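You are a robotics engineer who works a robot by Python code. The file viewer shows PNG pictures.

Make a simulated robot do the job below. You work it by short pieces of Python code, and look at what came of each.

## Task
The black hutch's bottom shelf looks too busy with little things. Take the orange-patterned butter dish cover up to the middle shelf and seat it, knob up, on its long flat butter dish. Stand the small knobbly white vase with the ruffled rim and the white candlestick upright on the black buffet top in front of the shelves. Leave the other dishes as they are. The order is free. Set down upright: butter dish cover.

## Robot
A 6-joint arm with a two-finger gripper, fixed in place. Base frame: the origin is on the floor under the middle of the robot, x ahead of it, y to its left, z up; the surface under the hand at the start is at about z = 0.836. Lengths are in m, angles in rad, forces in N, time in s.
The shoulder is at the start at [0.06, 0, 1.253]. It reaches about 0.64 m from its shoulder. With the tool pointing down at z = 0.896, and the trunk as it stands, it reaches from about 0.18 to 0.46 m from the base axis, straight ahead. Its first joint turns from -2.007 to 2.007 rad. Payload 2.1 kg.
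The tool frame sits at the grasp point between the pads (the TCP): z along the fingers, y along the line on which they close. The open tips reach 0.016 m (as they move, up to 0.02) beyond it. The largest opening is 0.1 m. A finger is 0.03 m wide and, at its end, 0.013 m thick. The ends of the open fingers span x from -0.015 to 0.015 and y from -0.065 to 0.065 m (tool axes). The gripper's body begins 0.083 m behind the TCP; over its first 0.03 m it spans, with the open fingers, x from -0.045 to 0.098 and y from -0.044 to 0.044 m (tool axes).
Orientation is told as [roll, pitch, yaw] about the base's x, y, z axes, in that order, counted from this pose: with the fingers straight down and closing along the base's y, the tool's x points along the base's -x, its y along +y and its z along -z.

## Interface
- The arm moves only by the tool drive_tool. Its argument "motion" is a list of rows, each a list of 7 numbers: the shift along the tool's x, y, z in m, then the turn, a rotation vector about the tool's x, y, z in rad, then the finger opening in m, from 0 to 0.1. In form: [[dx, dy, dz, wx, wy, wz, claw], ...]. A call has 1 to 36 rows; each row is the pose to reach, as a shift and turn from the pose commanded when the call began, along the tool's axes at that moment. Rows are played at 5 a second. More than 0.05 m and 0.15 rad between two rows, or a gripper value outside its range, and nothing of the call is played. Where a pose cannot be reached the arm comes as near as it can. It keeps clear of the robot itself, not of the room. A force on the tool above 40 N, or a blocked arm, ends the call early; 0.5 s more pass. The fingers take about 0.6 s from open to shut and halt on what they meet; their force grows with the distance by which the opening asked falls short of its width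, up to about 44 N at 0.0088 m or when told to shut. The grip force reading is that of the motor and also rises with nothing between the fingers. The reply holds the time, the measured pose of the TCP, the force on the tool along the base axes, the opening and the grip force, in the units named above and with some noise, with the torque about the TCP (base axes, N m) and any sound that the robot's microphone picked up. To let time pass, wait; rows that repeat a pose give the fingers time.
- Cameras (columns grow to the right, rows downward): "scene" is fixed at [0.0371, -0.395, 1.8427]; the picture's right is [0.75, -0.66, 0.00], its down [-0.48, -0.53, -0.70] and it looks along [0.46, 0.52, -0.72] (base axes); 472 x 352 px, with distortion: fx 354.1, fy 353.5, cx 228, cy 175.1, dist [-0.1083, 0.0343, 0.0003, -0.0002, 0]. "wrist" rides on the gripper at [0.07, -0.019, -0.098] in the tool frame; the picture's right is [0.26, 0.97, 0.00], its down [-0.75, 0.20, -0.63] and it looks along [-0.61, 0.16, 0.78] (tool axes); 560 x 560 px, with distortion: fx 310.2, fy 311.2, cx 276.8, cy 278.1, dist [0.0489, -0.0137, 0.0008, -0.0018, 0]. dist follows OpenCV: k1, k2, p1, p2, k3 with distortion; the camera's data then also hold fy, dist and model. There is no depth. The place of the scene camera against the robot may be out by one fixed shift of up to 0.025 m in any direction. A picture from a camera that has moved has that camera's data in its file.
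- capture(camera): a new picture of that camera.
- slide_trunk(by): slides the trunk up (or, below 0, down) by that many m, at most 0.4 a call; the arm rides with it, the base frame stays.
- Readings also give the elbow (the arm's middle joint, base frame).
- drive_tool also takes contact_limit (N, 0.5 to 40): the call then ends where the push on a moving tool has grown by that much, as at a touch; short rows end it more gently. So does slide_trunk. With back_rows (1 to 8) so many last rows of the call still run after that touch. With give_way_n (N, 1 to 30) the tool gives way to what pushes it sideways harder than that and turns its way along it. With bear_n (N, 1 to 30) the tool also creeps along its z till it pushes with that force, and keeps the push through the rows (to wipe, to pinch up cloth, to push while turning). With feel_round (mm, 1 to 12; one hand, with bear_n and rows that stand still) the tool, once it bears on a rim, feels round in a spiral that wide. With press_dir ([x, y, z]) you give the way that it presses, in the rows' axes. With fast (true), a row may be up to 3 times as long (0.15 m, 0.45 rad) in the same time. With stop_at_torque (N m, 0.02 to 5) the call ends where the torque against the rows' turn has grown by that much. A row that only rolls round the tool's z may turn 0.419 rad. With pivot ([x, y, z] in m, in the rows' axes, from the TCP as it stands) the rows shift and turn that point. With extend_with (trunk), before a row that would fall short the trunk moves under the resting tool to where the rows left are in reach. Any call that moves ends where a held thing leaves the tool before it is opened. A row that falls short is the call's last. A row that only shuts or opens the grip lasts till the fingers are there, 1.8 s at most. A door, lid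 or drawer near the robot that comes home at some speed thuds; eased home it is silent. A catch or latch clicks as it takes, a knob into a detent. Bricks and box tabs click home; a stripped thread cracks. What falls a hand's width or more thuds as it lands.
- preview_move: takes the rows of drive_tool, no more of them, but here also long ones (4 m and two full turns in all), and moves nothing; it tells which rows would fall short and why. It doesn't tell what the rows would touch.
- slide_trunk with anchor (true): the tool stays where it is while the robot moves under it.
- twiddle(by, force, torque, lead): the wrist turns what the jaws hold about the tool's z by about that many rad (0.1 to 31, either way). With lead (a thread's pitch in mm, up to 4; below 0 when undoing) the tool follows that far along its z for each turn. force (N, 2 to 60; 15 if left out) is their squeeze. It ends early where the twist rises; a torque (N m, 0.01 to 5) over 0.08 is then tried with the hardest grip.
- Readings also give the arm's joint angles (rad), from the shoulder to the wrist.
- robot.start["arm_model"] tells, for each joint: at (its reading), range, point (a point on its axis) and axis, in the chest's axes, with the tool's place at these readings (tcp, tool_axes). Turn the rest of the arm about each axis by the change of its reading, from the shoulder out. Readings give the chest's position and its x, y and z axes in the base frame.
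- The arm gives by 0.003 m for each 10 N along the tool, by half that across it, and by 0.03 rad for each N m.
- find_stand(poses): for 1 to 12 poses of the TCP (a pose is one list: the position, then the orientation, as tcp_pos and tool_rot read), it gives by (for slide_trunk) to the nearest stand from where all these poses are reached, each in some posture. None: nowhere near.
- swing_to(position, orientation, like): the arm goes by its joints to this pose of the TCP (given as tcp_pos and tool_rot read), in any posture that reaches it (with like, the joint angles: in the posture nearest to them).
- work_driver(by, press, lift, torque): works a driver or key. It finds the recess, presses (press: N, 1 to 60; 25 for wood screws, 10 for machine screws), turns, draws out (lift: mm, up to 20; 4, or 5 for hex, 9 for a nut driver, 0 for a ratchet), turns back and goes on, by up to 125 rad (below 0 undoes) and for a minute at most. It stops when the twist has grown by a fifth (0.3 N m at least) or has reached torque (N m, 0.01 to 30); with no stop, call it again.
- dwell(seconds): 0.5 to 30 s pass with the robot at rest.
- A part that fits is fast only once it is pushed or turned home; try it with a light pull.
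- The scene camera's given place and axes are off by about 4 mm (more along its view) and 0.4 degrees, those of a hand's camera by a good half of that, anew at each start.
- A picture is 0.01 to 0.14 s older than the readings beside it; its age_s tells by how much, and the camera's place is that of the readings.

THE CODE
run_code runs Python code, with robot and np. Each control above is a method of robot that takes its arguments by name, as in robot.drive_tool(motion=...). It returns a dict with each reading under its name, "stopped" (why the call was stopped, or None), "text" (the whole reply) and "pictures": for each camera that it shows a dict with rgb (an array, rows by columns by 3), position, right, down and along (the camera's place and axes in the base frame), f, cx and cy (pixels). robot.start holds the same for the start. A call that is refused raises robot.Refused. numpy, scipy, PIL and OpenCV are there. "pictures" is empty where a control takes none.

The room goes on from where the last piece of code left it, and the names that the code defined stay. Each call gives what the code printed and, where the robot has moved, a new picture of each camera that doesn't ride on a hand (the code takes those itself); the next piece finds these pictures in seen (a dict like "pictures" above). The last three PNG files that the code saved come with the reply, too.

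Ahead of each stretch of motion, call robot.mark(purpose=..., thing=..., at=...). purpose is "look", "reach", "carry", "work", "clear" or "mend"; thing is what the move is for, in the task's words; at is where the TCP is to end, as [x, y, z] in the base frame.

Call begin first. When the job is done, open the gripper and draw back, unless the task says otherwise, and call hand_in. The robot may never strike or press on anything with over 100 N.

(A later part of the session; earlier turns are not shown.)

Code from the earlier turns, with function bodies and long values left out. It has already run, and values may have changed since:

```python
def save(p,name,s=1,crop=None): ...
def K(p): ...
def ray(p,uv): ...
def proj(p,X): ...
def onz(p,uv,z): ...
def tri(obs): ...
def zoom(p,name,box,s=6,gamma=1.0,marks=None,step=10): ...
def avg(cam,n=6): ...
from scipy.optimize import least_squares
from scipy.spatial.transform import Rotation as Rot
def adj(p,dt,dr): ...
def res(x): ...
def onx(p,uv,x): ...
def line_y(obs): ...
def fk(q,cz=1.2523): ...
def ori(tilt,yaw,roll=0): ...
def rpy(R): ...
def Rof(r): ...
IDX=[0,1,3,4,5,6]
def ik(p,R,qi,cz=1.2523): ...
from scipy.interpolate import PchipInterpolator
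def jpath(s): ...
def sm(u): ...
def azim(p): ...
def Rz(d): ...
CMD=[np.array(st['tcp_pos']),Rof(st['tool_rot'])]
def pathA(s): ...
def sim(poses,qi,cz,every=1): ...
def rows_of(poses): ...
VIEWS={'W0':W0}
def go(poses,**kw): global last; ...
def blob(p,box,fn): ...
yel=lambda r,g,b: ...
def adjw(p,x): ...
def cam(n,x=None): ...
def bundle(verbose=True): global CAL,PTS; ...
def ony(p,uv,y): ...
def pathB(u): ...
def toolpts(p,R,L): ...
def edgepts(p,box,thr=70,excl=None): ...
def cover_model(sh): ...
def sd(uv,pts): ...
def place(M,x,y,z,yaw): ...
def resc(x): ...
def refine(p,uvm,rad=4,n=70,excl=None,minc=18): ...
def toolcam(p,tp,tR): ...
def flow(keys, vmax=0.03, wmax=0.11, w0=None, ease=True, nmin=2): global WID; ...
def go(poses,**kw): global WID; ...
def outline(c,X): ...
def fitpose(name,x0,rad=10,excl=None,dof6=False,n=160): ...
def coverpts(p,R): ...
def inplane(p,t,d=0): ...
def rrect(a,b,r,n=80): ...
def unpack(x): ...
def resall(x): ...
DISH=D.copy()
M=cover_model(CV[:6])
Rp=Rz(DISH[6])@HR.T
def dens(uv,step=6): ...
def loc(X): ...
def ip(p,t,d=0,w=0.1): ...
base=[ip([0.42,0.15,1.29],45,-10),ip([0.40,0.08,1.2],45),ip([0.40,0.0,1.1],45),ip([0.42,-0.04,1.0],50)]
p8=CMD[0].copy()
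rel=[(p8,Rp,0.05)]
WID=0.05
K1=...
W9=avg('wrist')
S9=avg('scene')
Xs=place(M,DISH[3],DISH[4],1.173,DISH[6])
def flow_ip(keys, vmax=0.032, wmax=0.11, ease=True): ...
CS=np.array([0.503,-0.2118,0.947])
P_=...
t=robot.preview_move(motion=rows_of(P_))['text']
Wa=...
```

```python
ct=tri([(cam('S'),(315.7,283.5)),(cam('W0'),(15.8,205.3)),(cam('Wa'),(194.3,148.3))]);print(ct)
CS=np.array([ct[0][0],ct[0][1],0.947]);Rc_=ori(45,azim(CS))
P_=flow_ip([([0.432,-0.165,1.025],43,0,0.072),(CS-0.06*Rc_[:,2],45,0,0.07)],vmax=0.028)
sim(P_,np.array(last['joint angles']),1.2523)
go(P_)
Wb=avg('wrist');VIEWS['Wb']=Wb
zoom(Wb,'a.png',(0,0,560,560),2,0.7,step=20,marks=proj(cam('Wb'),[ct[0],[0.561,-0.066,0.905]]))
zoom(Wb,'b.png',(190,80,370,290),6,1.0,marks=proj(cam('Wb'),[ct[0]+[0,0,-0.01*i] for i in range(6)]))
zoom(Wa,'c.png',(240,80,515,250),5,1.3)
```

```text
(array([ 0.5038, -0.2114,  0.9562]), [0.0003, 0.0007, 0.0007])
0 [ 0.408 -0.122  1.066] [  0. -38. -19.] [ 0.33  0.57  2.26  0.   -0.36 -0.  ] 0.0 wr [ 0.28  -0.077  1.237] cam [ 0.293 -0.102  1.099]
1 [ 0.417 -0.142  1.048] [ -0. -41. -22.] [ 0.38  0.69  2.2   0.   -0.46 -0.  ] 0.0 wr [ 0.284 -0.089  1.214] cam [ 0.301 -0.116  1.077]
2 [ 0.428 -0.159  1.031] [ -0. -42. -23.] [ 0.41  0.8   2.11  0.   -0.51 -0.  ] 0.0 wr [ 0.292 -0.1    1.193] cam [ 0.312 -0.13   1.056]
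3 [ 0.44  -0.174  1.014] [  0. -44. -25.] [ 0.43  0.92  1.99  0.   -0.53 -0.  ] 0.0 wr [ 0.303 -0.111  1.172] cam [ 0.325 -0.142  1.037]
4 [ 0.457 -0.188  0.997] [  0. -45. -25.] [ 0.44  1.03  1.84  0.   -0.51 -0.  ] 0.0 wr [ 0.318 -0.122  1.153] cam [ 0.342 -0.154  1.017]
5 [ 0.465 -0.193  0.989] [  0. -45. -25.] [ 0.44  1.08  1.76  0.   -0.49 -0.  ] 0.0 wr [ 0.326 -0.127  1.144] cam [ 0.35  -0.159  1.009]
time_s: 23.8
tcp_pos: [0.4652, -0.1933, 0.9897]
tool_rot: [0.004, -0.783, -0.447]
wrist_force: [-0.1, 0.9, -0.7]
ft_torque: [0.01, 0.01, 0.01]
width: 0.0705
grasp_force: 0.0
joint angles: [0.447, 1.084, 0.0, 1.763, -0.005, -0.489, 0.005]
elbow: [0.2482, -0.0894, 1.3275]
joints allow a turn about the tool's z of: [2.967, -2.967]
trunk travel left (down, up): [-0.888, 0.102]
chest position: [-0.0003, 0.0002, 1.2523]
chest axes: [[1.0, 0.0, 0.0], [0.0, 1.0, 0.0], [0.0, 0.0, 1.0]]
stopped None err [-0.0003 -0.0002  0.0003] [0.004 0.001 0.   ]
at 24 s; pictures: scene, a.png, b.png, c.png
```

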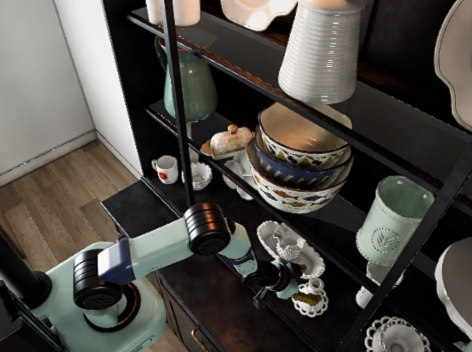

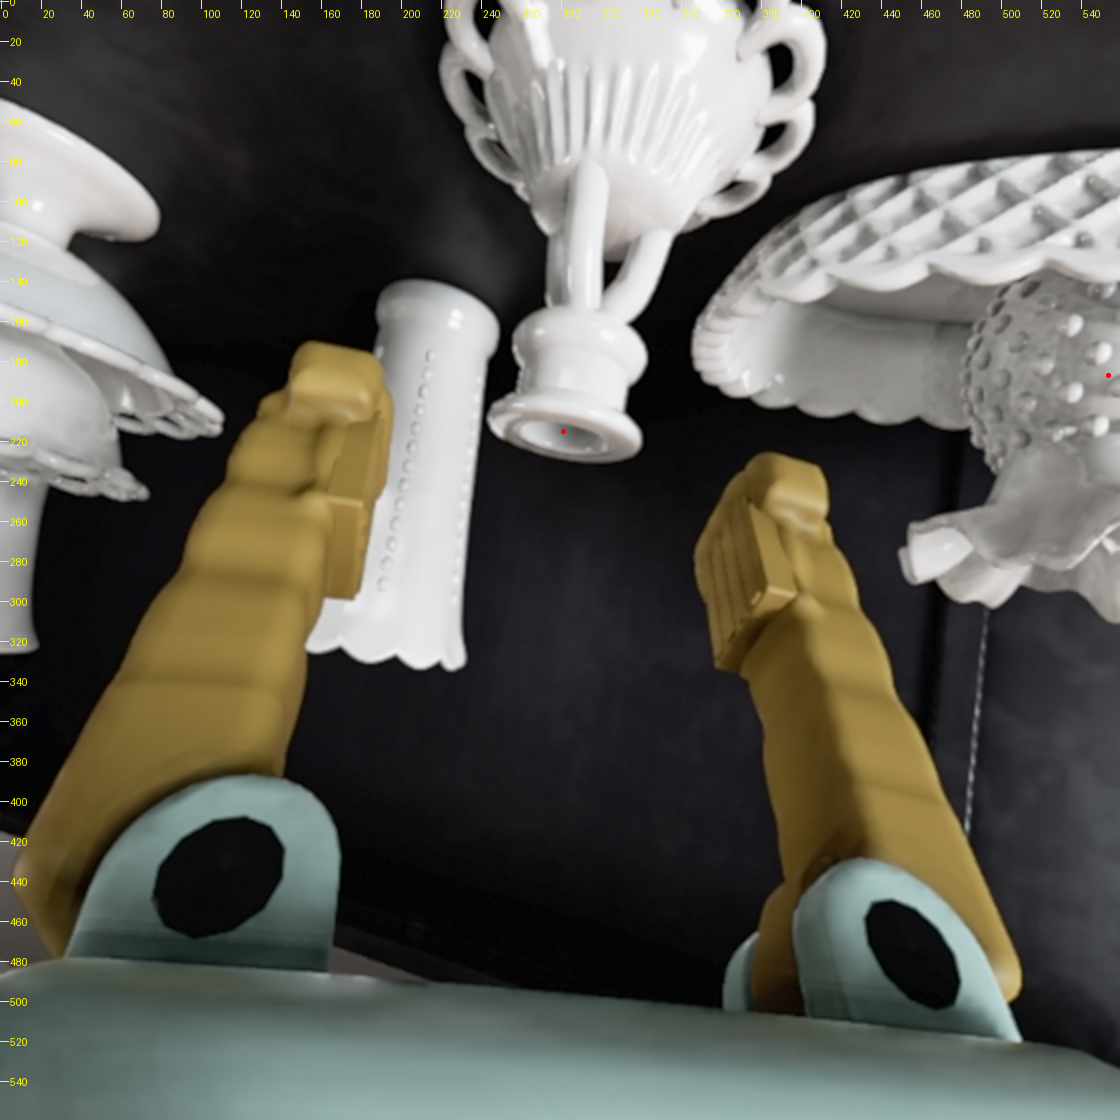

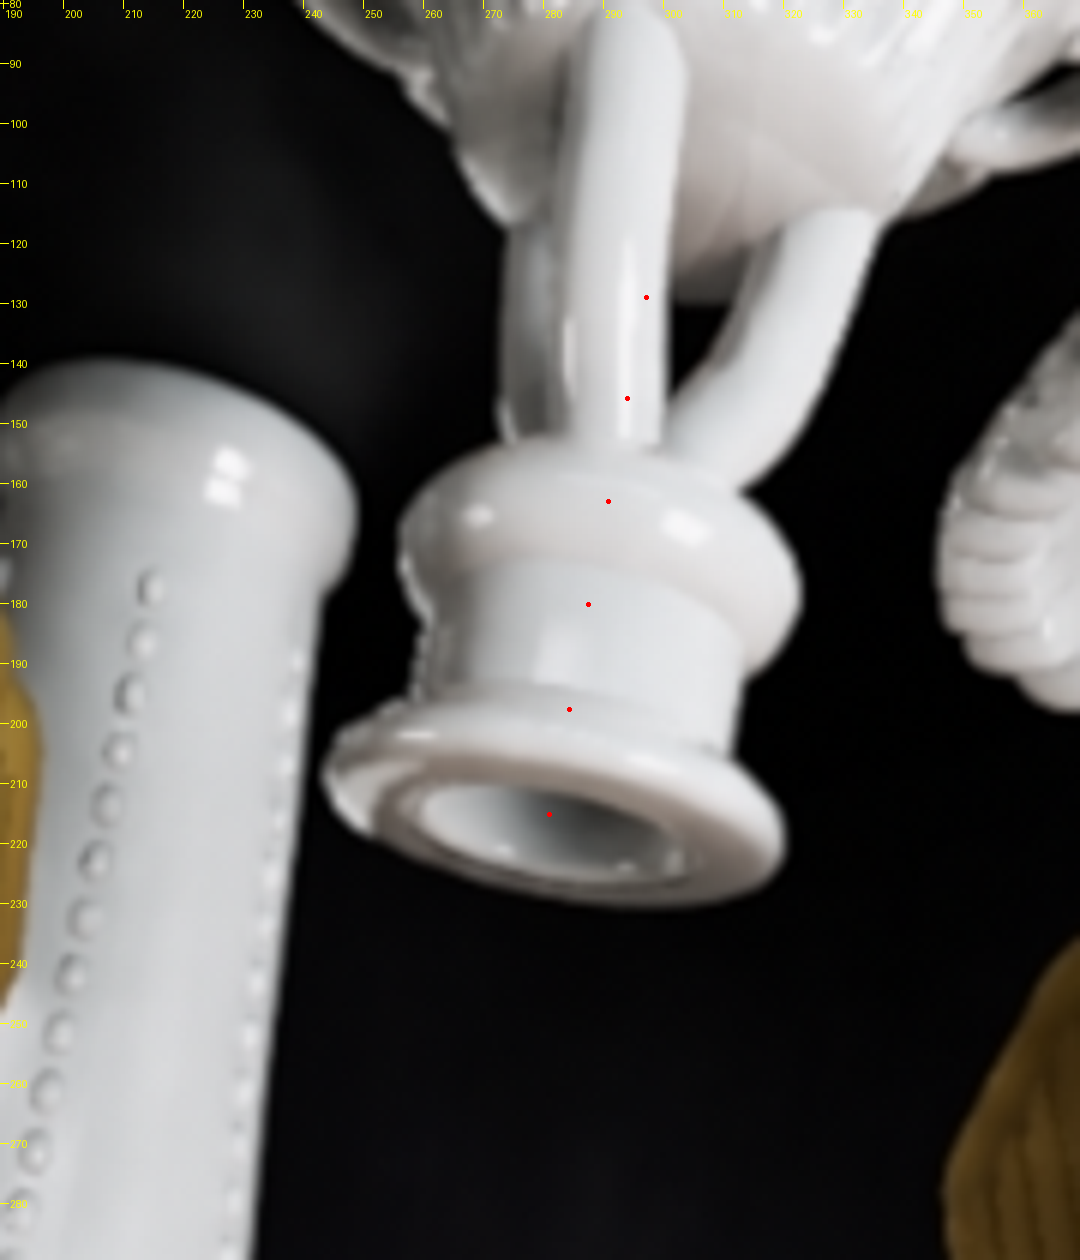

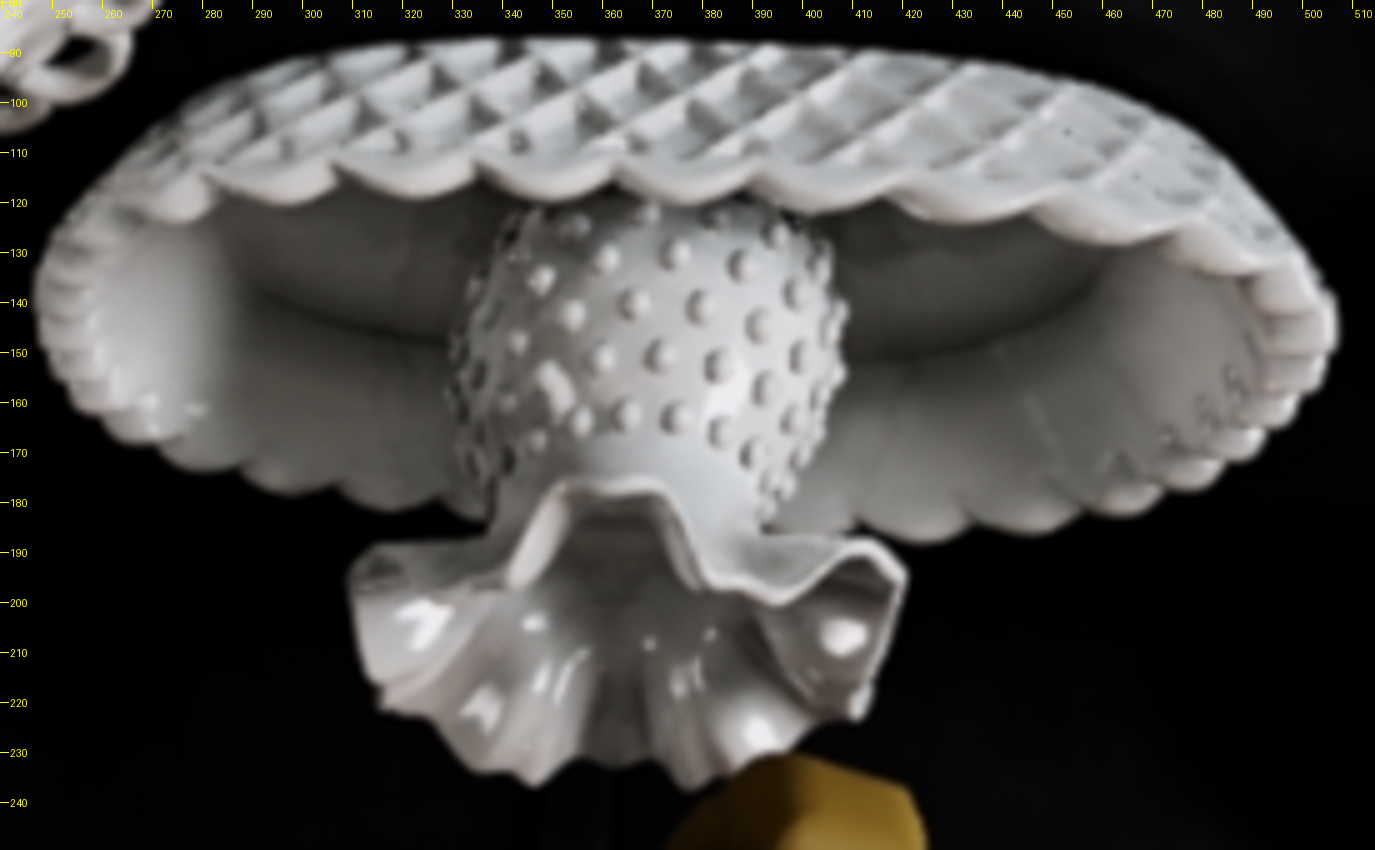

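```python
OV={'S':[(257,230),(262,222.5),(270,220.3),(262,242),(275,256),(290,268.5),(305,275.5),(318,274),(324,266),(320,257),(311,247)],
'Wa':[(247,140),(255,161),(280,173.5),(317,181.5),(424,187.5),(465,182.5),(498,163),(507,145),(485,133),(432,123),(377,119.5),(323,118),(275,123)],
'Wb':[(346,172),(357,192),(395,205),(440,212),(480,214),(390,150),(440,142),(500,139),(550,140)]}
def oval(x):
    th=np.linspace(0,2*np.pi,120,endpoint=False);c,s=np.cos(th),np.sin(th)
    return place(np.c_[x[0]*np.sign(c)*abs(c)**(2/x[2]),x[1]*np.sign(s)*abs(s)**(2/x[2]),0*c],*x[3:])
o=least_squares(lambda x:np.concatenate([sd(proj(cam(n),oval(x)),np.array(e)) for n,e in OV.items()]),[0.05,0.125,2.3,0.57,-0.065,0.9,2],x_scale=[.01,.01,.3,.01,.01,.01,3],loss='soft_l1')
OVX=o.x;print(OVX,np.std(o.fun))
ct=tri([(cam('S'),(315.7,283.5)),(cam('Wb'),(281.5,217)),(cam('Wa'),(194.3,148.3))]);print(ct)
print('oval rim to candlestick axis',np.linalg.norm(oval(OVX)[:,:2]-ct[0][:2],axis=1).min())
CS=np.array([ct[0][0],ct[0][1],0.947])
P_=[(CS-d*Rc_[:,2],Rc_,w) for d,w in[(0.047,0.067),(0.026,0.064),(0.008,0.062),(0,0.062),(0,0.035)]]
go(P_)
Wc=avg('wrist');VIEWS['Wc']=Wc
zoom(Wc,'a.png',(0,0,560,560),2,0.8,step=20)
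```

```text
[ 0.0508  0.1231  2.7637  0.5712 -0.0647  0.9003  0.2066] 0.9656766414377808
(array([ 0.5036, -0.211 ,  0.9565]), [0.0003, 0.0006, 0.0008])
oval rim to candlestick axis 0.051303277486825415
time_s: 25.7
tcp_pos: [0.5033, -0.2114, 0.9477]
tool_rot: [-0.001, -0.788, -0.443]
wrist_force: [0.5, 0.1, -0.2]
ft_torque: [0.0, 0.01, -0.01]
width: 0.0354
grasp_force: 0.1
joint angles: [0.443, 1.356, 0.0, 1.33, 0.005, -0.332, -0.003]
elbow: [0.2604, -0.0911, 1.2694]
joints allow a turn about the tool's z of: [2.967, -2.967]
trunk travel left (down, up): [-0.888, 0.102]
chest position: [-0.0002, 0.0004, 1.2523]
chest axes: [[1.0, 0.0, 0.0], [0.0, 1.0, -0.0002], [0.0, 0.0002, 1.0]]
stopped None err [-0.0003 -0.0004  0.0007] [-0.002 -0.002  0.001]
at 26 s; pictures: scene, a.png
```

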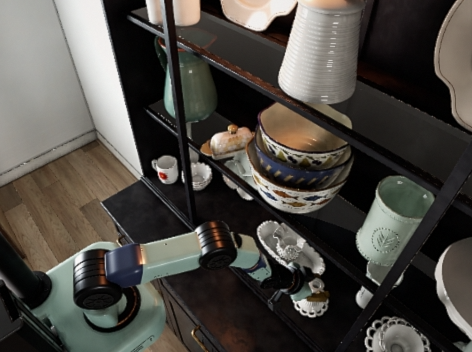

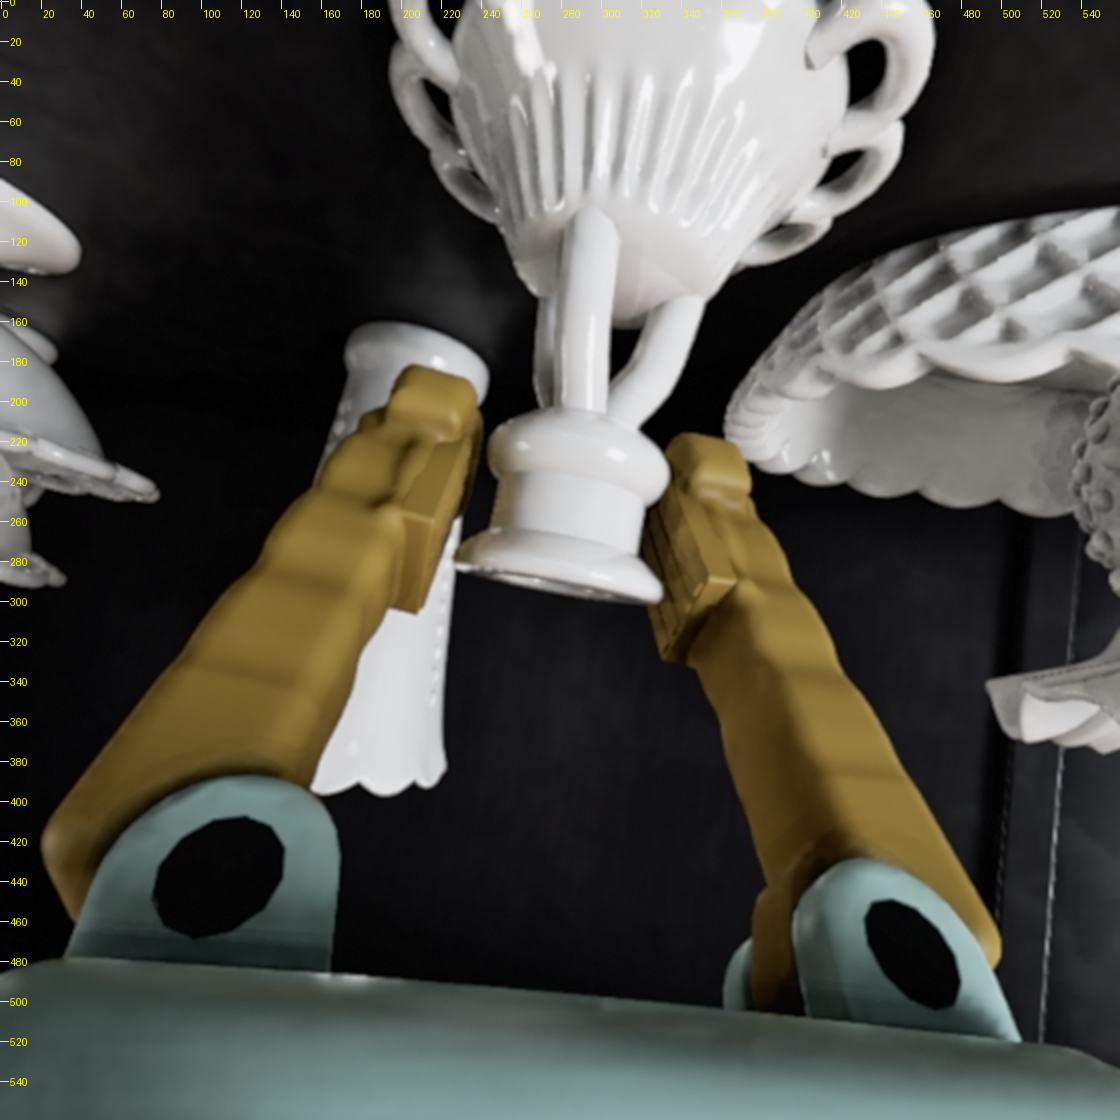

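```python
go([(CS,Rc_,0.025)])
Wd=avg('wrist',3);VIEWS['Wd']=Wd
zoom(Wd,'a.png',(150,100,450,360),4,0.8,step=20)
```

```text
time_s: 27.0
tcp_pos: [0.5035, -0.2111, 0.9477]
tool_rot: [-0.008, -0.786, -0.44]
wrist_force: [0.2, 0.3, 0.0]
mean force: [0.38, 0.31, 0.13]
ft_torque: [-0.05, 0.05, -0.01]
width: 0.032
grasp_force: 26.0
joint angles: [0.442, 1.356, 0.0, 1.33, 0.017, -0.332, -0.017]
elbow: [0.2604, -0.0911, 1.2694]
joints allow a turn about the tool's z of: [2.967, -2.967]
trunk travel left (down, up): [-0.888, 0.102]
chest position: [-0.0002, 0.0004, 1.2523]
chest axes: [[1.0, 0.0, -0.0001], [0.0, 1.0, -0.0001], [0.0001, 0.0001, 1.0]]
stopped None err [-0.0001 -0.0001  0.0007] [-0.005  0.002 -0.001]
at 27 s; pictures: scene, a.png
```

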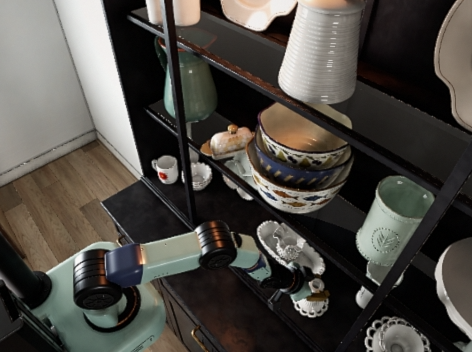

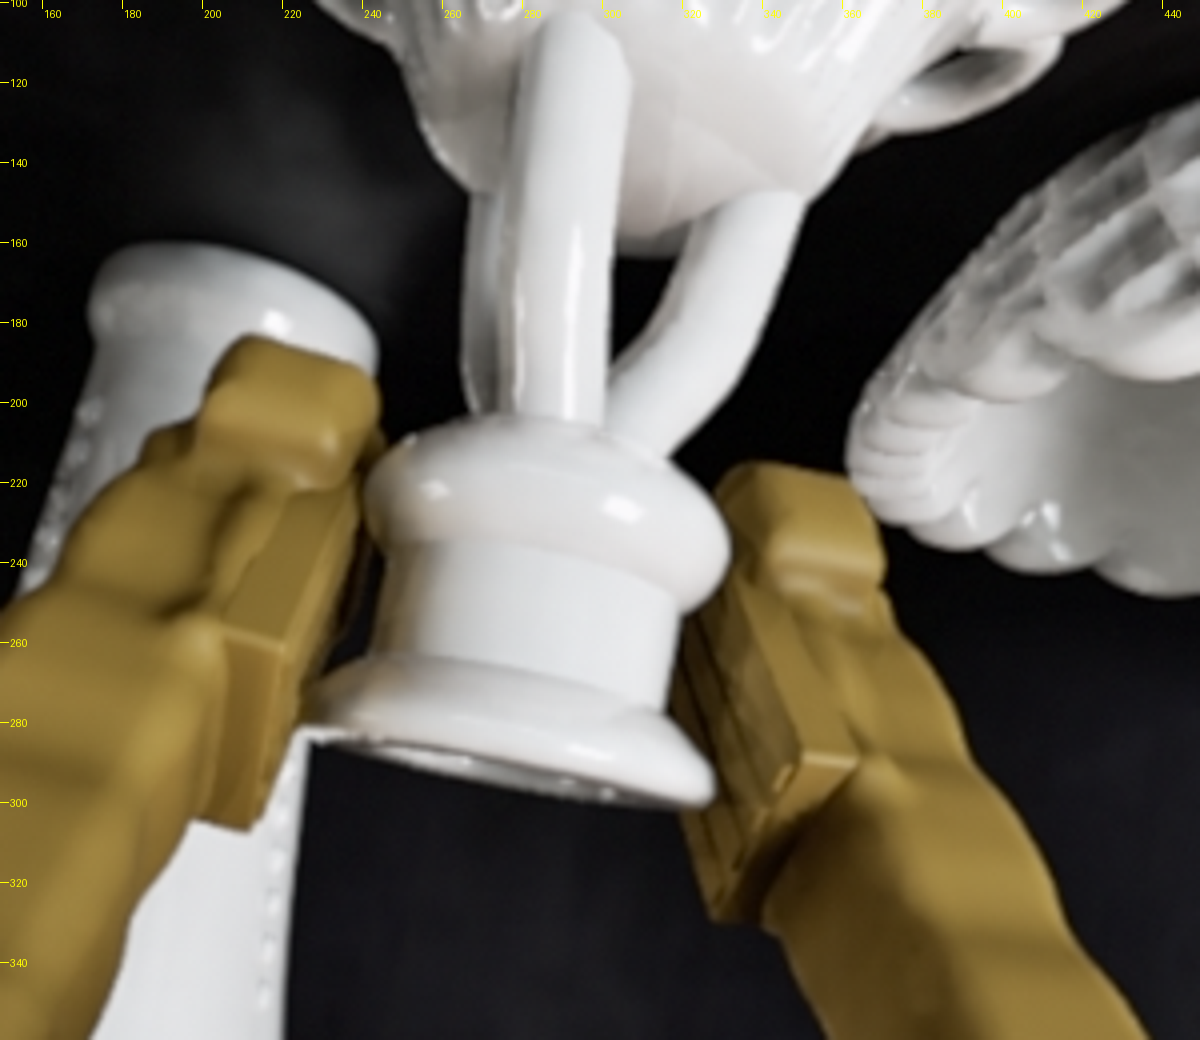

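```python
PC=np.array([0.32,-0.255,0.923])
robot.mark(purpose='carry',thing='white candlestick',at=PC.tolist())
P_=flow_ip([([0.494,-0.213,0.959],45,0,WID),([0.455,-0.222,0.974],45,0,WID),([0.365,-0.245,0.972],45,0,WID),(PC+[0.004,0.001,0.032],45,0,WID),(PC+[0,0,0.010],45,0,WID)],vmax=0.024)
sim(P_,np.array(last['joint angles']),1.2523)
t=robot.preview_move(motion=rows_of(P_+[(PC-[0,0,0.006],P_[-1][1],WID)]))['text'];print(t)
if t.startswith('every'):
    go(P_)
    We=avg('wrist',3);Se=avg('scene',3)
    zoom(We,'a.png',(0,0,560,560),2,0.7,step=20)
```

```text
0 [ 0.496 -0.212  0.957] [  0. -45. -26.] [ 0.45  1.3   1.41  0.   -0.35 -0.  ] 0.0 wr [ 0.357 -0.145  1.112] cam [ 0.381 -0.178  0.977]
1 [ 0.478 -0.216  0.968] [  0. -45. -27.] [ 0.48  1.22  1.55  0.   -0.41 -0.  ] 0.0 wr [ 0.341 -0.145  1.123] cam [ 0.364 -0.179  0.988]
2 [ 0.457 -0.221  0.974] [  0. -45. -29.] [ 0.51  1.16  1.69  0.   -0.49 -0.  ] 0.0 wr [ 0.322 -0.146  1.129] cam [ 0.344 -0.18   0.994]
3 [ 0.436 -0.227  0.974] [  0. -45. -31.] [ 0.54  1.13  1.79  0.   -0.56 -0.  ] 0.0 wr [ 0.304 -0.147  1.129] cam [ 0.325 -0.182  0.994]
4 [ 0.415 -0.232  0.974] [  0. -45. -33.] [ 0.58  1.11  1.88  0.   -0.63 -0.  ] 0.0 wr [ 0.286 -0.148  1.128] cam [ 0.305 -0.183  0.993]
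5 [ 0.393 -0.238  0.973] [  0. -45. -36.] [ 0.62  1.09  1.96  0.   -0.7  -0.  ] 0.0 wr [ 0.268 -0.148  1.128] cam [ 0.286 -0.184  0.993]
6 [ 0.372 -0.243  0.972] [  0. -45. -38.] [ 0.66  1.08  2.04  0.   -0.77 -0.  ] 0.0 wr [ 0.25  -0.148  1.127] cam [ 0.267 -0.185  0.992]
7 [ 0.35  -0.248  0.97 ] [  0. -45. -41.] [ 0.71  1.09  2.1   0.   -0.84 -0.  ] 0.0 wr [ 0.233 -0.148  1.124] cam [ 0.248 -0.186  0.989]
8 [ 0.329 -0.253  0.96 ] [ -0. -45. -43.] [ 0.75  1.13  2.14  0.   -0.91 -0.  ] 0.0 wr [ 0.216 -0.147  1.115] cam [ 0.229 -0.185  0.98 ]
9 [ 0.321 -0.255  0.944] [ -0. -45. -44.] [ 0.77  1.2   2.11  0.   -0.96 -0.  ] 0.0 wr [ 0.21  -0.147  1.099] cam [ 0.223 -0.185  0.964]
10 [ 0.32  -0.255  0.933] [  0. -45. -44.] [ 0.77  1.26  2.07  0.   -0.97 -0.  ] 0.0 wr [ 0.21  -0.147  1.088] cam [ 0.222 -0.185  0.953]
every row is in reach
time_s: 29.7
tcp_pos: [0.3197, -0.2559, 0.9342]
tool_rot: [0.006, -0.787, -0.78]
wrist_force: [0.2, 0.6, -1.8]
ft_torque: [0.0, 0.02, -0.03]
width: 0.032
grasp_force: 26.6
joint angles: [0.782, 1.255, 0.0, 2.077, -0.009, -0.981, 0.002]
elbow: [0.2159, -0.1533, 1.2917]
joints allow a turn about the tool's z of: [2.967, -2.967]
trunk travel left (down, up): [-0.888, 0.102]
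chest position: [0.0001, -0.0, 1.2523]
chest axes: [[1.0, 0.0, -0.0003], [0.0, 1.0, 0.0001], [0.0003, -0.0001, 1.0]]
stopped None err [-0.0003 -0.0009  0.0012] [ 0.002 -0.004 -0.   ]
at 30 s; pictures: scene, a.png
```

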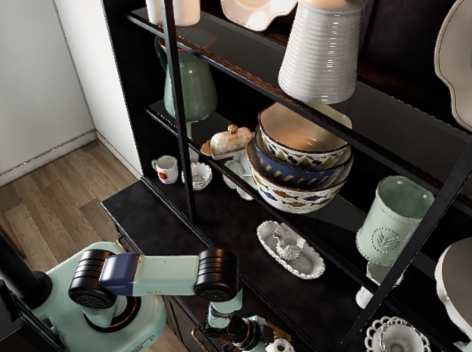

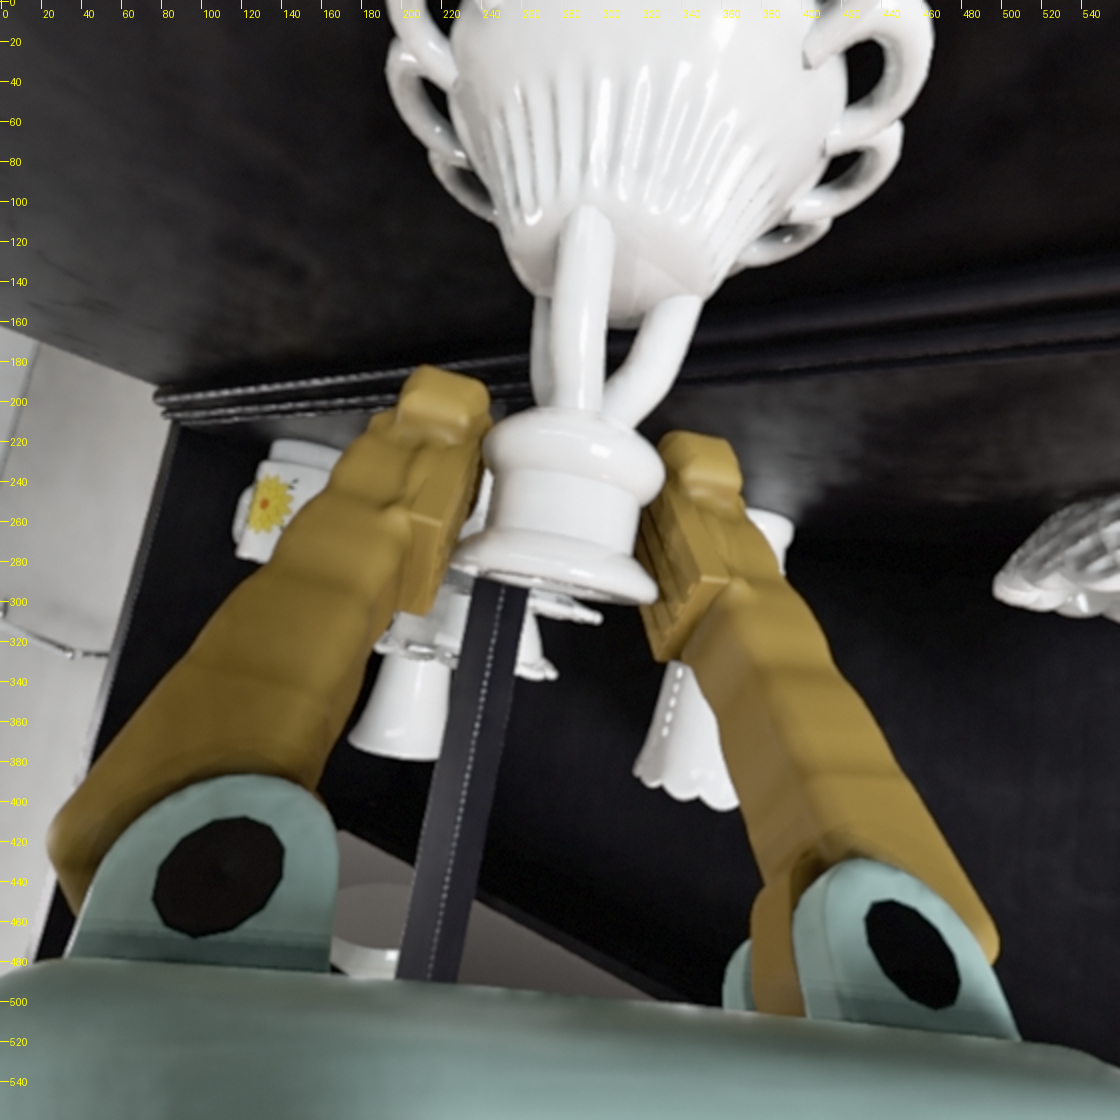

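```python
Rq=CMD[1]
go([(PC+[0,0,dz],Rq,WID) for dz in(0.006,0.003,0.001,-0.001,-0.003,-0.005,-0.007,-0.009)],contact_limit=3)
Wf=avg('wrist',3)
zoom(Wf,'a.png',(0,0,560,560),1,0.7,step=40)
# vase profile from the views on the way
zoom(Wb,'b.png',(430,110,560,330),5,0.9)
zoom(Wc,'c.png',(470,150,560,400),4,0.9)
```

```text
time_s: 31.3
tcp_pos: [0.322, -0.2542, 0.9239]
tool_rot: [0.006, -0.787, -0.78]
wrist_force: [0.9, 0.2, -2.8]
ft_torque: [0.03, -0.03, -0.01]
width: 0.032
grasp_force: 26.0
joint angles: [0.775, 1.3, 0.0, 2.037, -0.003, -0.984, 0.003]
elbow: [0.2176, -0.1539, 1.282]
joints allow a turn about the tool's z of: [2.967, -2.967]
trunk travel left (down, up): [-0.888, 0.102]
chest position: [-0.0002, -0.0012, 1.2529]
chest axes: [[1.0, 0.0, -0.0003], [0.0, 1.0, 0.0003], [0.0003, -0.0003, 1.0]]
stopped in row 5: the force on the tool changed by as much as was asked; the commanded pose now lies on the row's line, as far along as the tool got
stopped stopped in row 5: the force on the tool changed by as much as was asked; the commanded pose now lies on the row's line, as far along as the tool got err [0.002  0.0008 0.0099] [ 0.002 -0.004 -0.   ]
at 31 s; pictures: scene, a.png, b.png, c.png
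```

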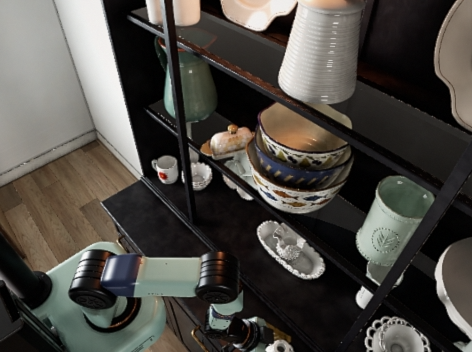

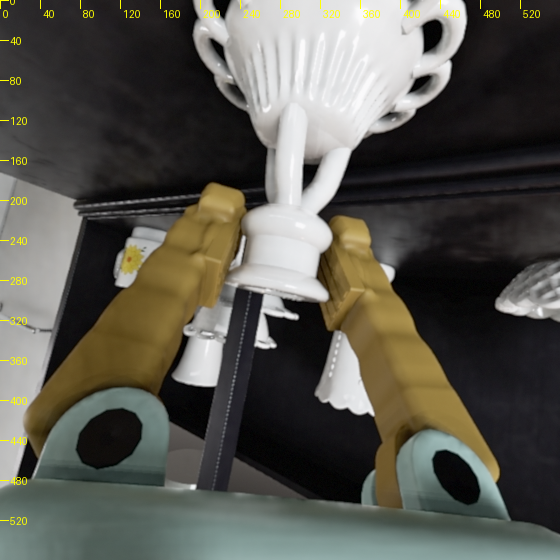

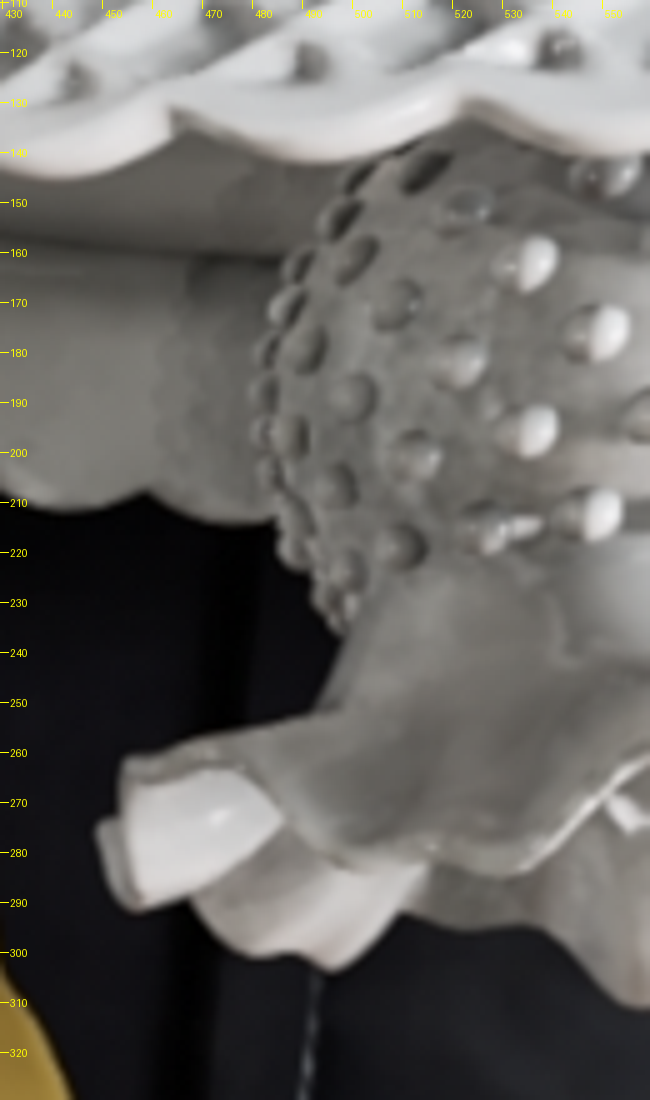

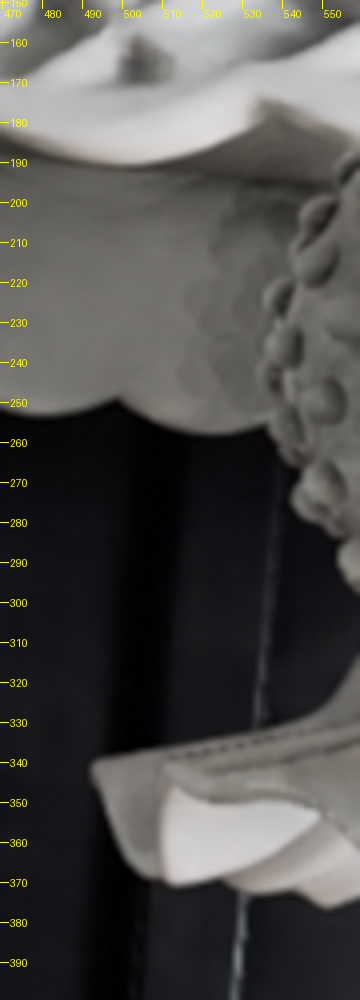

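```python
SP={'Wa':[(337,127),(333,137),(329.5,149),(330,160),(332.5,172),(404,128),(409,142),(409,154),(404,165),(398,177)],
'Wb':[(498,146),(486,163),(483,172),(480,187),(481,203),(485,219),(492,229)],'Wc':[(544,205),(535,225),(534,243),(537,258),(542,274)],
'S':[(275.7,247),(277,252),(280,256.5),(287,259.5),(294,258),(298,255)],'W2':[(20,58),(24,74),(24.5,85),(21,96),(13,104)],'W1':[(73,179),(66,184),(62.5,190)]}
RAYS=[ray(cam(n),uv) for n,e in SP.items() for uv in e]
def rs(x):
    S_=np.array([1,1,x[3]/x[4]]);r=[]
    for o_,d in RAYS:
        dd=d*S_;dd/=np.linalg.norm(dd);r.append(np.linalg.norm(np.cross((x[:3]-o_)*S_,dd))-x[3])
    return np.array(r)*1000
o=least_squares(rs,[0.563,-0.066,0.905,0.038,0.036]);VS=o.x;print(VS,o.fun.round(1))
def prof(n,uv):
    o_,d=ray(cam(n),uv);t=((VS[:2]-o_[:2])@d[:2])/(d[:2]@d[:2]);X=o_+t*d;return round(np.linalg.norm(X[:2]-VS[:2]),4),round(X[2],4)
print('neck/rim',[prof('Wb',uv) for uv in[(498,237),(492,251),(470,256.5),(454,261),(449,275),(457,291)]])
print([prof('Wc',uv) for uv in[(559,312),(548,330),(520,335),(492,341),(506,369)]])
print([prof('Wa',uv) for uv in[(338,182),(391,185),(309,195),(421,195)]])
print('front lobe',tri([(cam('Wa'),(361,176)),(cam('W1'),(62,195.5))]))
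print('left lobe',tri([(cam('Wa'),(309.5,193)),(cam('Wb'),(454,261)),(cam('Wc'),(510,340))]))
for z in(0.945,0.955): print(z,[(onz(cam('Wa'),uv,z)-VS[:3]).round(3).tolist() for uv in[(352,176),(372,176),(313,189),(415,188)]])
```

```text
[ 0.5669 -0.0633  0.8994  0.0374  0.0408] [ 2.1  0.8  0.9 -0.2 -0.2 -0.   1.1  1.6 -0.1  0.6  0.8  0.9  0.3 -0.2 -0.6  0.2  0.3 -0.8 -0.4 -0.7 -0.8  0.1  0.2 -0.9 -0.6 -0.9 -0.6  0.9 -0.6
 -0.7 -0.2 -0.  -0.7 -1.  -0.3 -0.3]
neck/rim [(np.float64(0.0243), np.float64(0.9336)), (np.float64(0.0266), np.float64(0.943)), (np.float64(0.038), np.float64(0.9477)), (np.float64(0.0467), np.float64(0.9518)), (np.float64(0.0486), np.float64(0.9617)), (np.float64(0.043), np.float64(0.9717))]
[(np.float64(0.0243), np.float64(0.9401)), (np.float64(0.0278), np.float64(0.9499)), (np.float64(0.0384), np.float64(0.9546)), (np.float64(0.0497), np.float64(0.9602)), (np.float64(0.0428), np.float64(0.9733))]
[(np.float64(0.0254), np.float64(0.9339)), (np.float64(0.0249), np.float64(0.9361)), (np.float64(0.052), np.float64(0.9536)), (np.float64(0.0511), np.float64(0.9503))]
front lobe (array([ 0.5169, -0.0724,  0.9597]), [0.0005, 0.0005])
left lobe (array([ 0.5506, -0.1147,  0.959 ]), [0.0006, 0.0006, 0.0007])
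0.945 [[-0.028, -0.014, 0.046], [-0.03, 0.003, 0.046], [-0.001, -0.049, 0.046], [-0.017, 0.043, 0.046]]
0.955 [[-0.043, -0.015, 0.056], [-0.045, 0.001, 0.056], [-0.017, -0.048, 0.056], [-0.033, 0.038, 0.056]]
at 31 s; pictures: none, as the robot has not moved
```

```python
TC=toolcam(cam('Wd'),np.array([0.5035,-0.2111,0.9477]),Rof([-0.008,-0.786,-0.44]))
for xx in(0.010,0.015,0.02):
    print(xx,'pins',onx(TC,(109,438),xx),onx(TC,(456,477),xx),'lug tips',onx(TC,(125,388),xx),onx(TC,(432,429),xx),'lug inner',onx(TC,(170,428),xx),onx(TC,(397,460),xx),'body edge',onx(TC,(280,497),xx))
print('finger inner at w=0.08',[onx(TC,uv,0.009).round(3).tolist() for uv in[(154,250),(146,305),(140,385),(406,300),(415,360),(425,428)]])
# vase surface
pr=np.array([(0.0374*np.cos(a),0.9+0.04*np.sin(a)) for a in np.linspace(-0.9,0.85,12)]+[(0.0245,0.935),(0.0266,0.943),(0.032,0.946),(0.038,0.948),(0.046,0.952),(0.052,0.955),(0.052,0.962),(0.048,0.968),(0.044,0.975)])
th=np.linspace(0,2*np.pi,90,endpoint=False)
VP=np.concatenate([np.c_[VS[0]+r*np.cos(th),VS[1]+r*np.sin(th),np.full(90,z)] for r,z in pr[12:]])
def boxd(Q,lo,hi): return np.linalg.norm(np.maximum(np.maximum(np.array(lo)-Q,Q-np.array(hi)),0),axis=1).min()
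for t in(50,55,58,62):
  for back in(0.0,0.005):
    R=ori(t,azim(VS[:3]));p=np.array([VS[0],VS[1],0.901])-back*R[:,2]
    Q=(VP-p)@R;Q[:,1]=abs(Q[:,1])
    print(t,back,'body',round(boxd(Q,[-0.045,0,-0.12],[0.02,0.044,-0.083]),4),'lug',round(boxd(Q,[-0.016,0.014,-0.09],[0.016,0.04,-0.064]),4),'finger',round(boxd(Q,[-0.012,0.026,-0.08],[0.012,0.06,-0.02]),4),
      'cam z',round(min((p+R@[0.098,-0.019,-0.11])[2],(p+R@[0.085,-0.019,-0.087])[2]),4),'box z',round((p+R@[0.098,0,-0.083])[2],4),'oval',round(boxd((oval(OVX)-p)@R,[-0.015,-0.07,-0.09],[0.015,0.07,0.02]),4),ik(p,R,np.array([0,1.5,0,1.2,0,-.5,0]))[0][IDX].round(2))
```

```text
0.01 pins [ 0.01   -0.0343 -0.0749] [ 0.01    0.0328 -0.0748] lug tips [ 0.01   -0.0351 -0.0658] [ 0.01    0.0315 -0.0655] lug inner [ 0.01   -0.025  -0.0723] [ 0.01    0.0202 -0.0731] body edge [ 0.01   -0.0044 -0.0813]
0.015 pins [ 0.015  -0.0332 -0.0769] [ 0.015   0.0283 -0.0768] lug tips [ 0.015  -0.0339 -0.0686] [ 0.015   0.0272 -0.0683] lug inner [ 0.015  -0.0247 -0.0745] [ 0.015   0.0168 -0.0753] body edge [ 0.015  -0.0058 -0.0828]
0.02 pins [ 0.02   -0.0321 -0.079 ] [ 0.02    0.0238 -0.0789] lug tips [ 0.02   -0.0328 -0.0714] [ 0.02    0.0228 -0.0711] lug inner [ 0.02   -0.0244 -0.0768] [ 0.02    0.0134 -0.0774] body edge [ 0.02   -0.0072 -0.0843]
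finger inner at w=0.08 [[0.009, -0.043, -0.021], [0.009, -0.038, -0.043], [0.009, -0.033, -0.064], [0.009, 0.042, -0.019], [0.009, 0.036, -0.045], [0.009, 0.031, -0.065]]
50 0.0 body 0.0017 lug 0.0 finger 0.0008 cam z 0.8918 box z 0.8793 oval 0.0078 [ 0.12  1.68  0.93  0.   -0.33 -0.  ]
50 0.005 body 0.0067 lug 0.0 finger 0.0008 cam z 0.895 box z 0.8825 oval 0.0078 [ 0.12  1.64  1.    0.   -0.37 -0.  ]
55 0.0 body 0.0045 lug 0.0 finger 0.0061 cam z 0.8813 box z 0.8683 oval 0.0054 [ 0.12  1.71  0.95  0.   -0.48 -0.  ]
55 0.005 body 0.0095 lug 0.0 finger 0.0061 cam z 0.8841 box z 0.8712 oval 0.0054 [ 0.12  1.68  1.02  0.   -0.52 -0.  ]
58 0.0 body 0.0065 lug 0.0032 finger 0.0095 cam z 0.875 box z 0.8619 oval 0.0039 [ 0.12  1.74  0.94  0.   -0.56 -0.  ]
58 0.005 body 0.0115 lug 0.0032 finger 0.0095 cam z 0.8777 box z 0.8645 oval 0.0039 [ 0.12  1.71  1.01  0.   -0.6  -0.  ]
62 0.0 body 0.0085 lug 0.0081 finger 0.0128 cam z 0.8661 box z 0.8534 oval 0.0019 [ 0.12  1.79  0.92  0.   -0.65 -0.  ]
62 0.005 body 0.0135 lug 0.0081 finger 0.0128 cam z 0.8685 box z 0.8558 oval 0.0019 [ 0.12  1.76  0.99  0.   -0.69 -0.  ]
at 31 s; pictures: none, as the robot has not moved
```

```python
Rv=ori(58,azim(VS[:3]));GV=np.array([VS[0],VS[1],0.902])-0.006*Rv[:,2];print(GV)
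pc=CMD[0].copy();CMD[1]=Rq
out=flow_ip([(pc-0.035*Rq[:,2],45,0,0.07),([0.31,-0.20,0.985],45,0,0.08),([0.375,-0.12,0.995],48,0,0.1),(GV-0.125*Rv[:,2],56,0,0.1),(GV-0.095*Rv[:,2],58,0,0.1)],vmax=0.028)
out=[(pc,Rq,0.066)]+[(p,R,max(w,0.068)) for p,R,w in out]
sim(out,np.array(last['joint angles']),1.2523)
print(robot.preview_move(motion=rows_of(out+[(GV,Rv,0.1)]))['text'])
for PV in([0.33,-0.10,0.873],[0.335,-0.12,0.873],[0.335,0.13,0.873],[0.335,0.2,0.873]):
    K_=[ip(GV+[0,0,0.055],58),ip([0.45,-0.07,0.96],58),ip(np.array(PV)+[0.03,0,0.07],58),ip(np.array(PV)+[0,0,0.03],58),ip(PV,58)]
    Rz_=K_[-1][1];K_.append((np.array(PV)-0.07*Rz_[:,2],Rz_,0.1))
    print(PV,[ik(k[0],k[1],np.array([0,1.5,0,2,0,-1,0]))[0][IDX].round(2).tolist() for k in K_[-2:]],robot.preview_move(motion=rows_of(out+K_))['text'])
```

```text
[ 0.5618 -0.0627  0.9052]
0 [ 0.322 -0.254  0.924] [  0. -45. -44.] [ 0.77  1.3   2.03  0.01 -0.97  0.  ] 0.0 wr [ 0.212 -0.146  1.079] cam [ 0.224 -0.185  0.944]
1 [ 0.311 -0.247  0.935] [  0. -45. -45.] [ 0.78  1.25  2.13  0.   -1.03  0.  ] 0.0 wr [ 0.201 -0.139  1.089] cam [ 0.213 -0.177  0.954]
2 [ 0.305 -0.232  0.955] [ -0. -45. -44.] [ 0.76  1.16  2.27  0.   -1.08  0.  ] 0.0 wr [ 0.192 -0.126  1.109] cam [ 0.205 -0.164  0.974]
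3 [ 0.307 -0.213  0.977] [  0. -45. -41.] [ 0.71  1.06  2.4   0.   -1.1   0.  ] 0.0 wr [ 0.19  -0.112  1.132] cam [ 0.205 -0.15   0.997]
4 [ 0.313 -0.192  0.987] [  0. -45. -37.] [ 0.65  1.02  2.47  0.   -1.13  0.  ] 0.0 wr [ 0.189 -0.098  1.142] cam [ 0.207 -0.135  1.007]
5 [ 0.327 -0.17   0.991] [  0. -46. -33.] [ 0.57  1.01  2.48  0.   -1.14  0.  ] 0.0 wr [ 0.195 -0.086  1.144] cam [ 0.216 -0.122  1.01 ]
6 [ 0.347 -0.148  0.994] [  0. -46. -27.] [ 0.48  1.    2.47  0.   -1.14  0.  ] 0.0 wr [ 0.206 -0.075  1.144] cam [ 0.232 -0.11   1.01 ]
7 [ 0.368 -0.127  0.995] [  0. -48. -22.] [ 0.39  1.    2.43  0.   -1.12  0.  ] 0.0 wr [ 0.219 -0.065  1.142] cam [ 0.25  -0.099  1.009]
8 [ 0.387 -0.106  0.994] [  0. -49. -18.] [ 0.31  1.02  2.38  0.   -1.11  0.  ] 0.0 wr [ 0.23  -0.055  1.138] cam [ 0.267 -0.087  1.006]
9 [ 0.407 -0.083  0.99 ] [  0. -51. -13.] [ 0.23  1.07  2.31  0.   -1.13  0.  ] 0.0 wr [ 0.242 -0.044  1.128] cam [ 0.286 -0.074  0.998]
10 [ 0.427 -0.063  0.983] [  0. -53. -10.] [ 0.17  1.13  2.22  0.   -1.14 -0.  ] 0.0 wr [ 0.255 -0.033  1.115] cam [ 0.305 -0.061  0.986]
11 [ 0.449 -0.051  0.975] [  0. -55.  -7.] [ 0.13  1.2   2.1   0.   -1.12 -0.  ] 0.0 wr [ 0.27  -0.027  1.099] cam [ 0.327 -0.054  0.973]
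12 [ 0.471 -0.05   0.963] [  0. -57.  -7.] [ 0.12  1.28  1.94  0.   -1.09 -0.  ] 0.0 wr [ 0.289 -0.028  1.082] cam [ 0.349 -0.055  0.957]
13 [ 0.482 -0.053  0.956] [  0. -58.  -7.] [ 0.12  1.33  1.86  0.   -1.06 -0.  ] 0.0 wr [ 0.298 -0.03   1.071] cam [ 0.36  -0.057  0.948]
every row is in reach
[0.33, -0.1, 0.873] [[0.35, 1.84, 1.97, 0.0, -1.68, 0.0], [0.34, 1.86, 2.28, 0.01, -2.01, 0.01]] would fall short: row 18, 20 (row 18: the arm would meet the robot's body; short by 0.05 m and 0.035 rad; the last pose is in reach with the trunk moved by 0.05 m; with extend_with the robot looks for a place from which the rows are in reach)
[0.335, -0.12, 0.873] [[0.41, 1.81, 1.94, 0.0, -1.62, 0.0], [0.41, 1.83, 2.27, 0.0, -1.97, 0.0]] would fall short: row 20 (row 20: the arm would meet the robot's body; short by 0.037 m and 0.0 rad; the last pose is in reach with the trunk moved by 0.05 m; with extend_with the robot looks for a place from which the rows are in reach)
[0.335, 0.13, 0.873] [[-0.44, 1.8, 1.93, 0.0, -1.6, 0.0], [-0.45, 1.82, 2.26, 0.0, -1.95, 0.0]] would fall short: row 20 (row 20: the arm would meet the robot's body; short by 0.036 m and 0.0 rad; the last pose is in reach with the trunk moved by 0.05 m; with extend_with the robot looks for a place from which the rows are in reach)
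[0.335, 0.2, 0.873] [[-0.63, 1.74, 1.82, 0.0, -1.43, 0.0], [-0.63, 1.71, 2.19, 0.0, -1.77, 0.0]] would fall short: row 20 (row 20: the arm would meet the robot's body; short by 0.027 m and 0.0 rad; the last pose is in reach with the trunk moved by 0.05 m; with extend_with the robot looks for a place from which the rows are in reach)
at 31 s; pictures: scene
```

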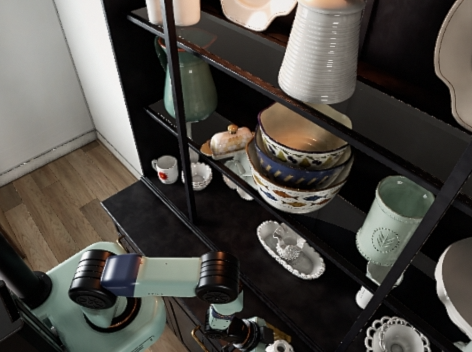

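```python
for PV,yaw in(([0.33,-0.09,0.873],-50),([0.33,-0.09,0.873],-60),([0.33,-0.09,0.873],-70),([0.33,-0.11,0.873],-55),([0.335,0.05,0.873],55),([0.335,0.0,0.873],-55)):
    Rz_=ori(58,yaw);PV=np.array(PV)
    K_=[ip(GV+[0,0,0.055],58),(np.array([0.45,-0.07,0.96]),ori(58,(yaw-7)/2),0.1),(PV+[0.02,0,0.07],Rz_,.1),(PV+[0,0,0.03],Rz_,.1),(PV,Rz_,.1),(PV-0.04*Rz_[:,2],Rz_,.1),(PV-0.08*Rz_[:,2],Rz_,.1),(PV-0.08*Rz_[:,2]+[0,0,0.05],ori(48,yaw),.1)]
    q=np.array([0.12,1.5,0,1.2,0,-0.7,0]);Q=[]
    for k in K_: q,e=ik(k[0],k[1],q);Q.append(q[IDX].round(2).tolist())
    print(PV,yaw,Q[4],Q[6],Q[7],robot.preview_move(motion=rows_of(out+K_))['text'])
```

```text
[ 0.33  -0.09   0.873] -50 [-0.33, 1.74, 1.8, 1.02, -1.19, 0.4] [-0.77, 1.57, 2.07, 1.34, -1.05, 0.57] [-0.62, 1.19, 2.42, 1.12, -0.96, 0.58] would fall short: row 21, 22 (row 21: the arm would meet the robot's body; short by 0.004 m and 0.0 rad; the last pose is in reach with the trunk moved by 0.1 m; with extend_with the robot looks for a place from which the rows are in reach)
[ 0.33  -0.09   0.873] -60 [-0.38, 1.71, 1.68, 1.28, -1.07, 0.28] [-0.74, 1.52, 1.9, 1.6, -0.98, 0.33] [-0.62, 1.15, 2.25, 1.43, -0.84, 0.34] every row is in reach
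[ 0.33  -0.09   0.873] -70 [-0.39, 1.71, 1.53, 1.55, -1.01, 0.11] [-0.68, 1.51, 1.7, 1.86, -0.99, 0.08] [-0.59, 1.15, 2.05, 1.75, -0.83, 0.08] every row is in reach
[ 0.33  -0.11   0.873] -55 [-0.25, 1.73, 1.77, 1.04, -1.17, 0.36] [-0.66, 1.55, 2.04, 1.35, -1.05, 0.52] [-0.52, 1.18, 2.38, 1.15, -0.95, 0.52] every row is in reach
[0.335 0.05  0.873] 55 [0.54, 1.71, 1.65, -1.37, -1.04, -0.26] [0.88, 1.51, 1.85, -1.69, -0.97, -0.27] [0.77, 1.14, 2.21, -1.54, -0.82, -0.28] every row is in reach
[0.335 0.    0.873] -55 [-0.73, 1.71, 1.51, 1.65, -1.01, 0.09] [-1.01, 1.52, 1.65, 1.96, -1.0, 0.03] [-0.92, 1.15, 2.01, 1.86, -0.83, 0.03] every row is in reach
at 31 s; pictures: scene
```

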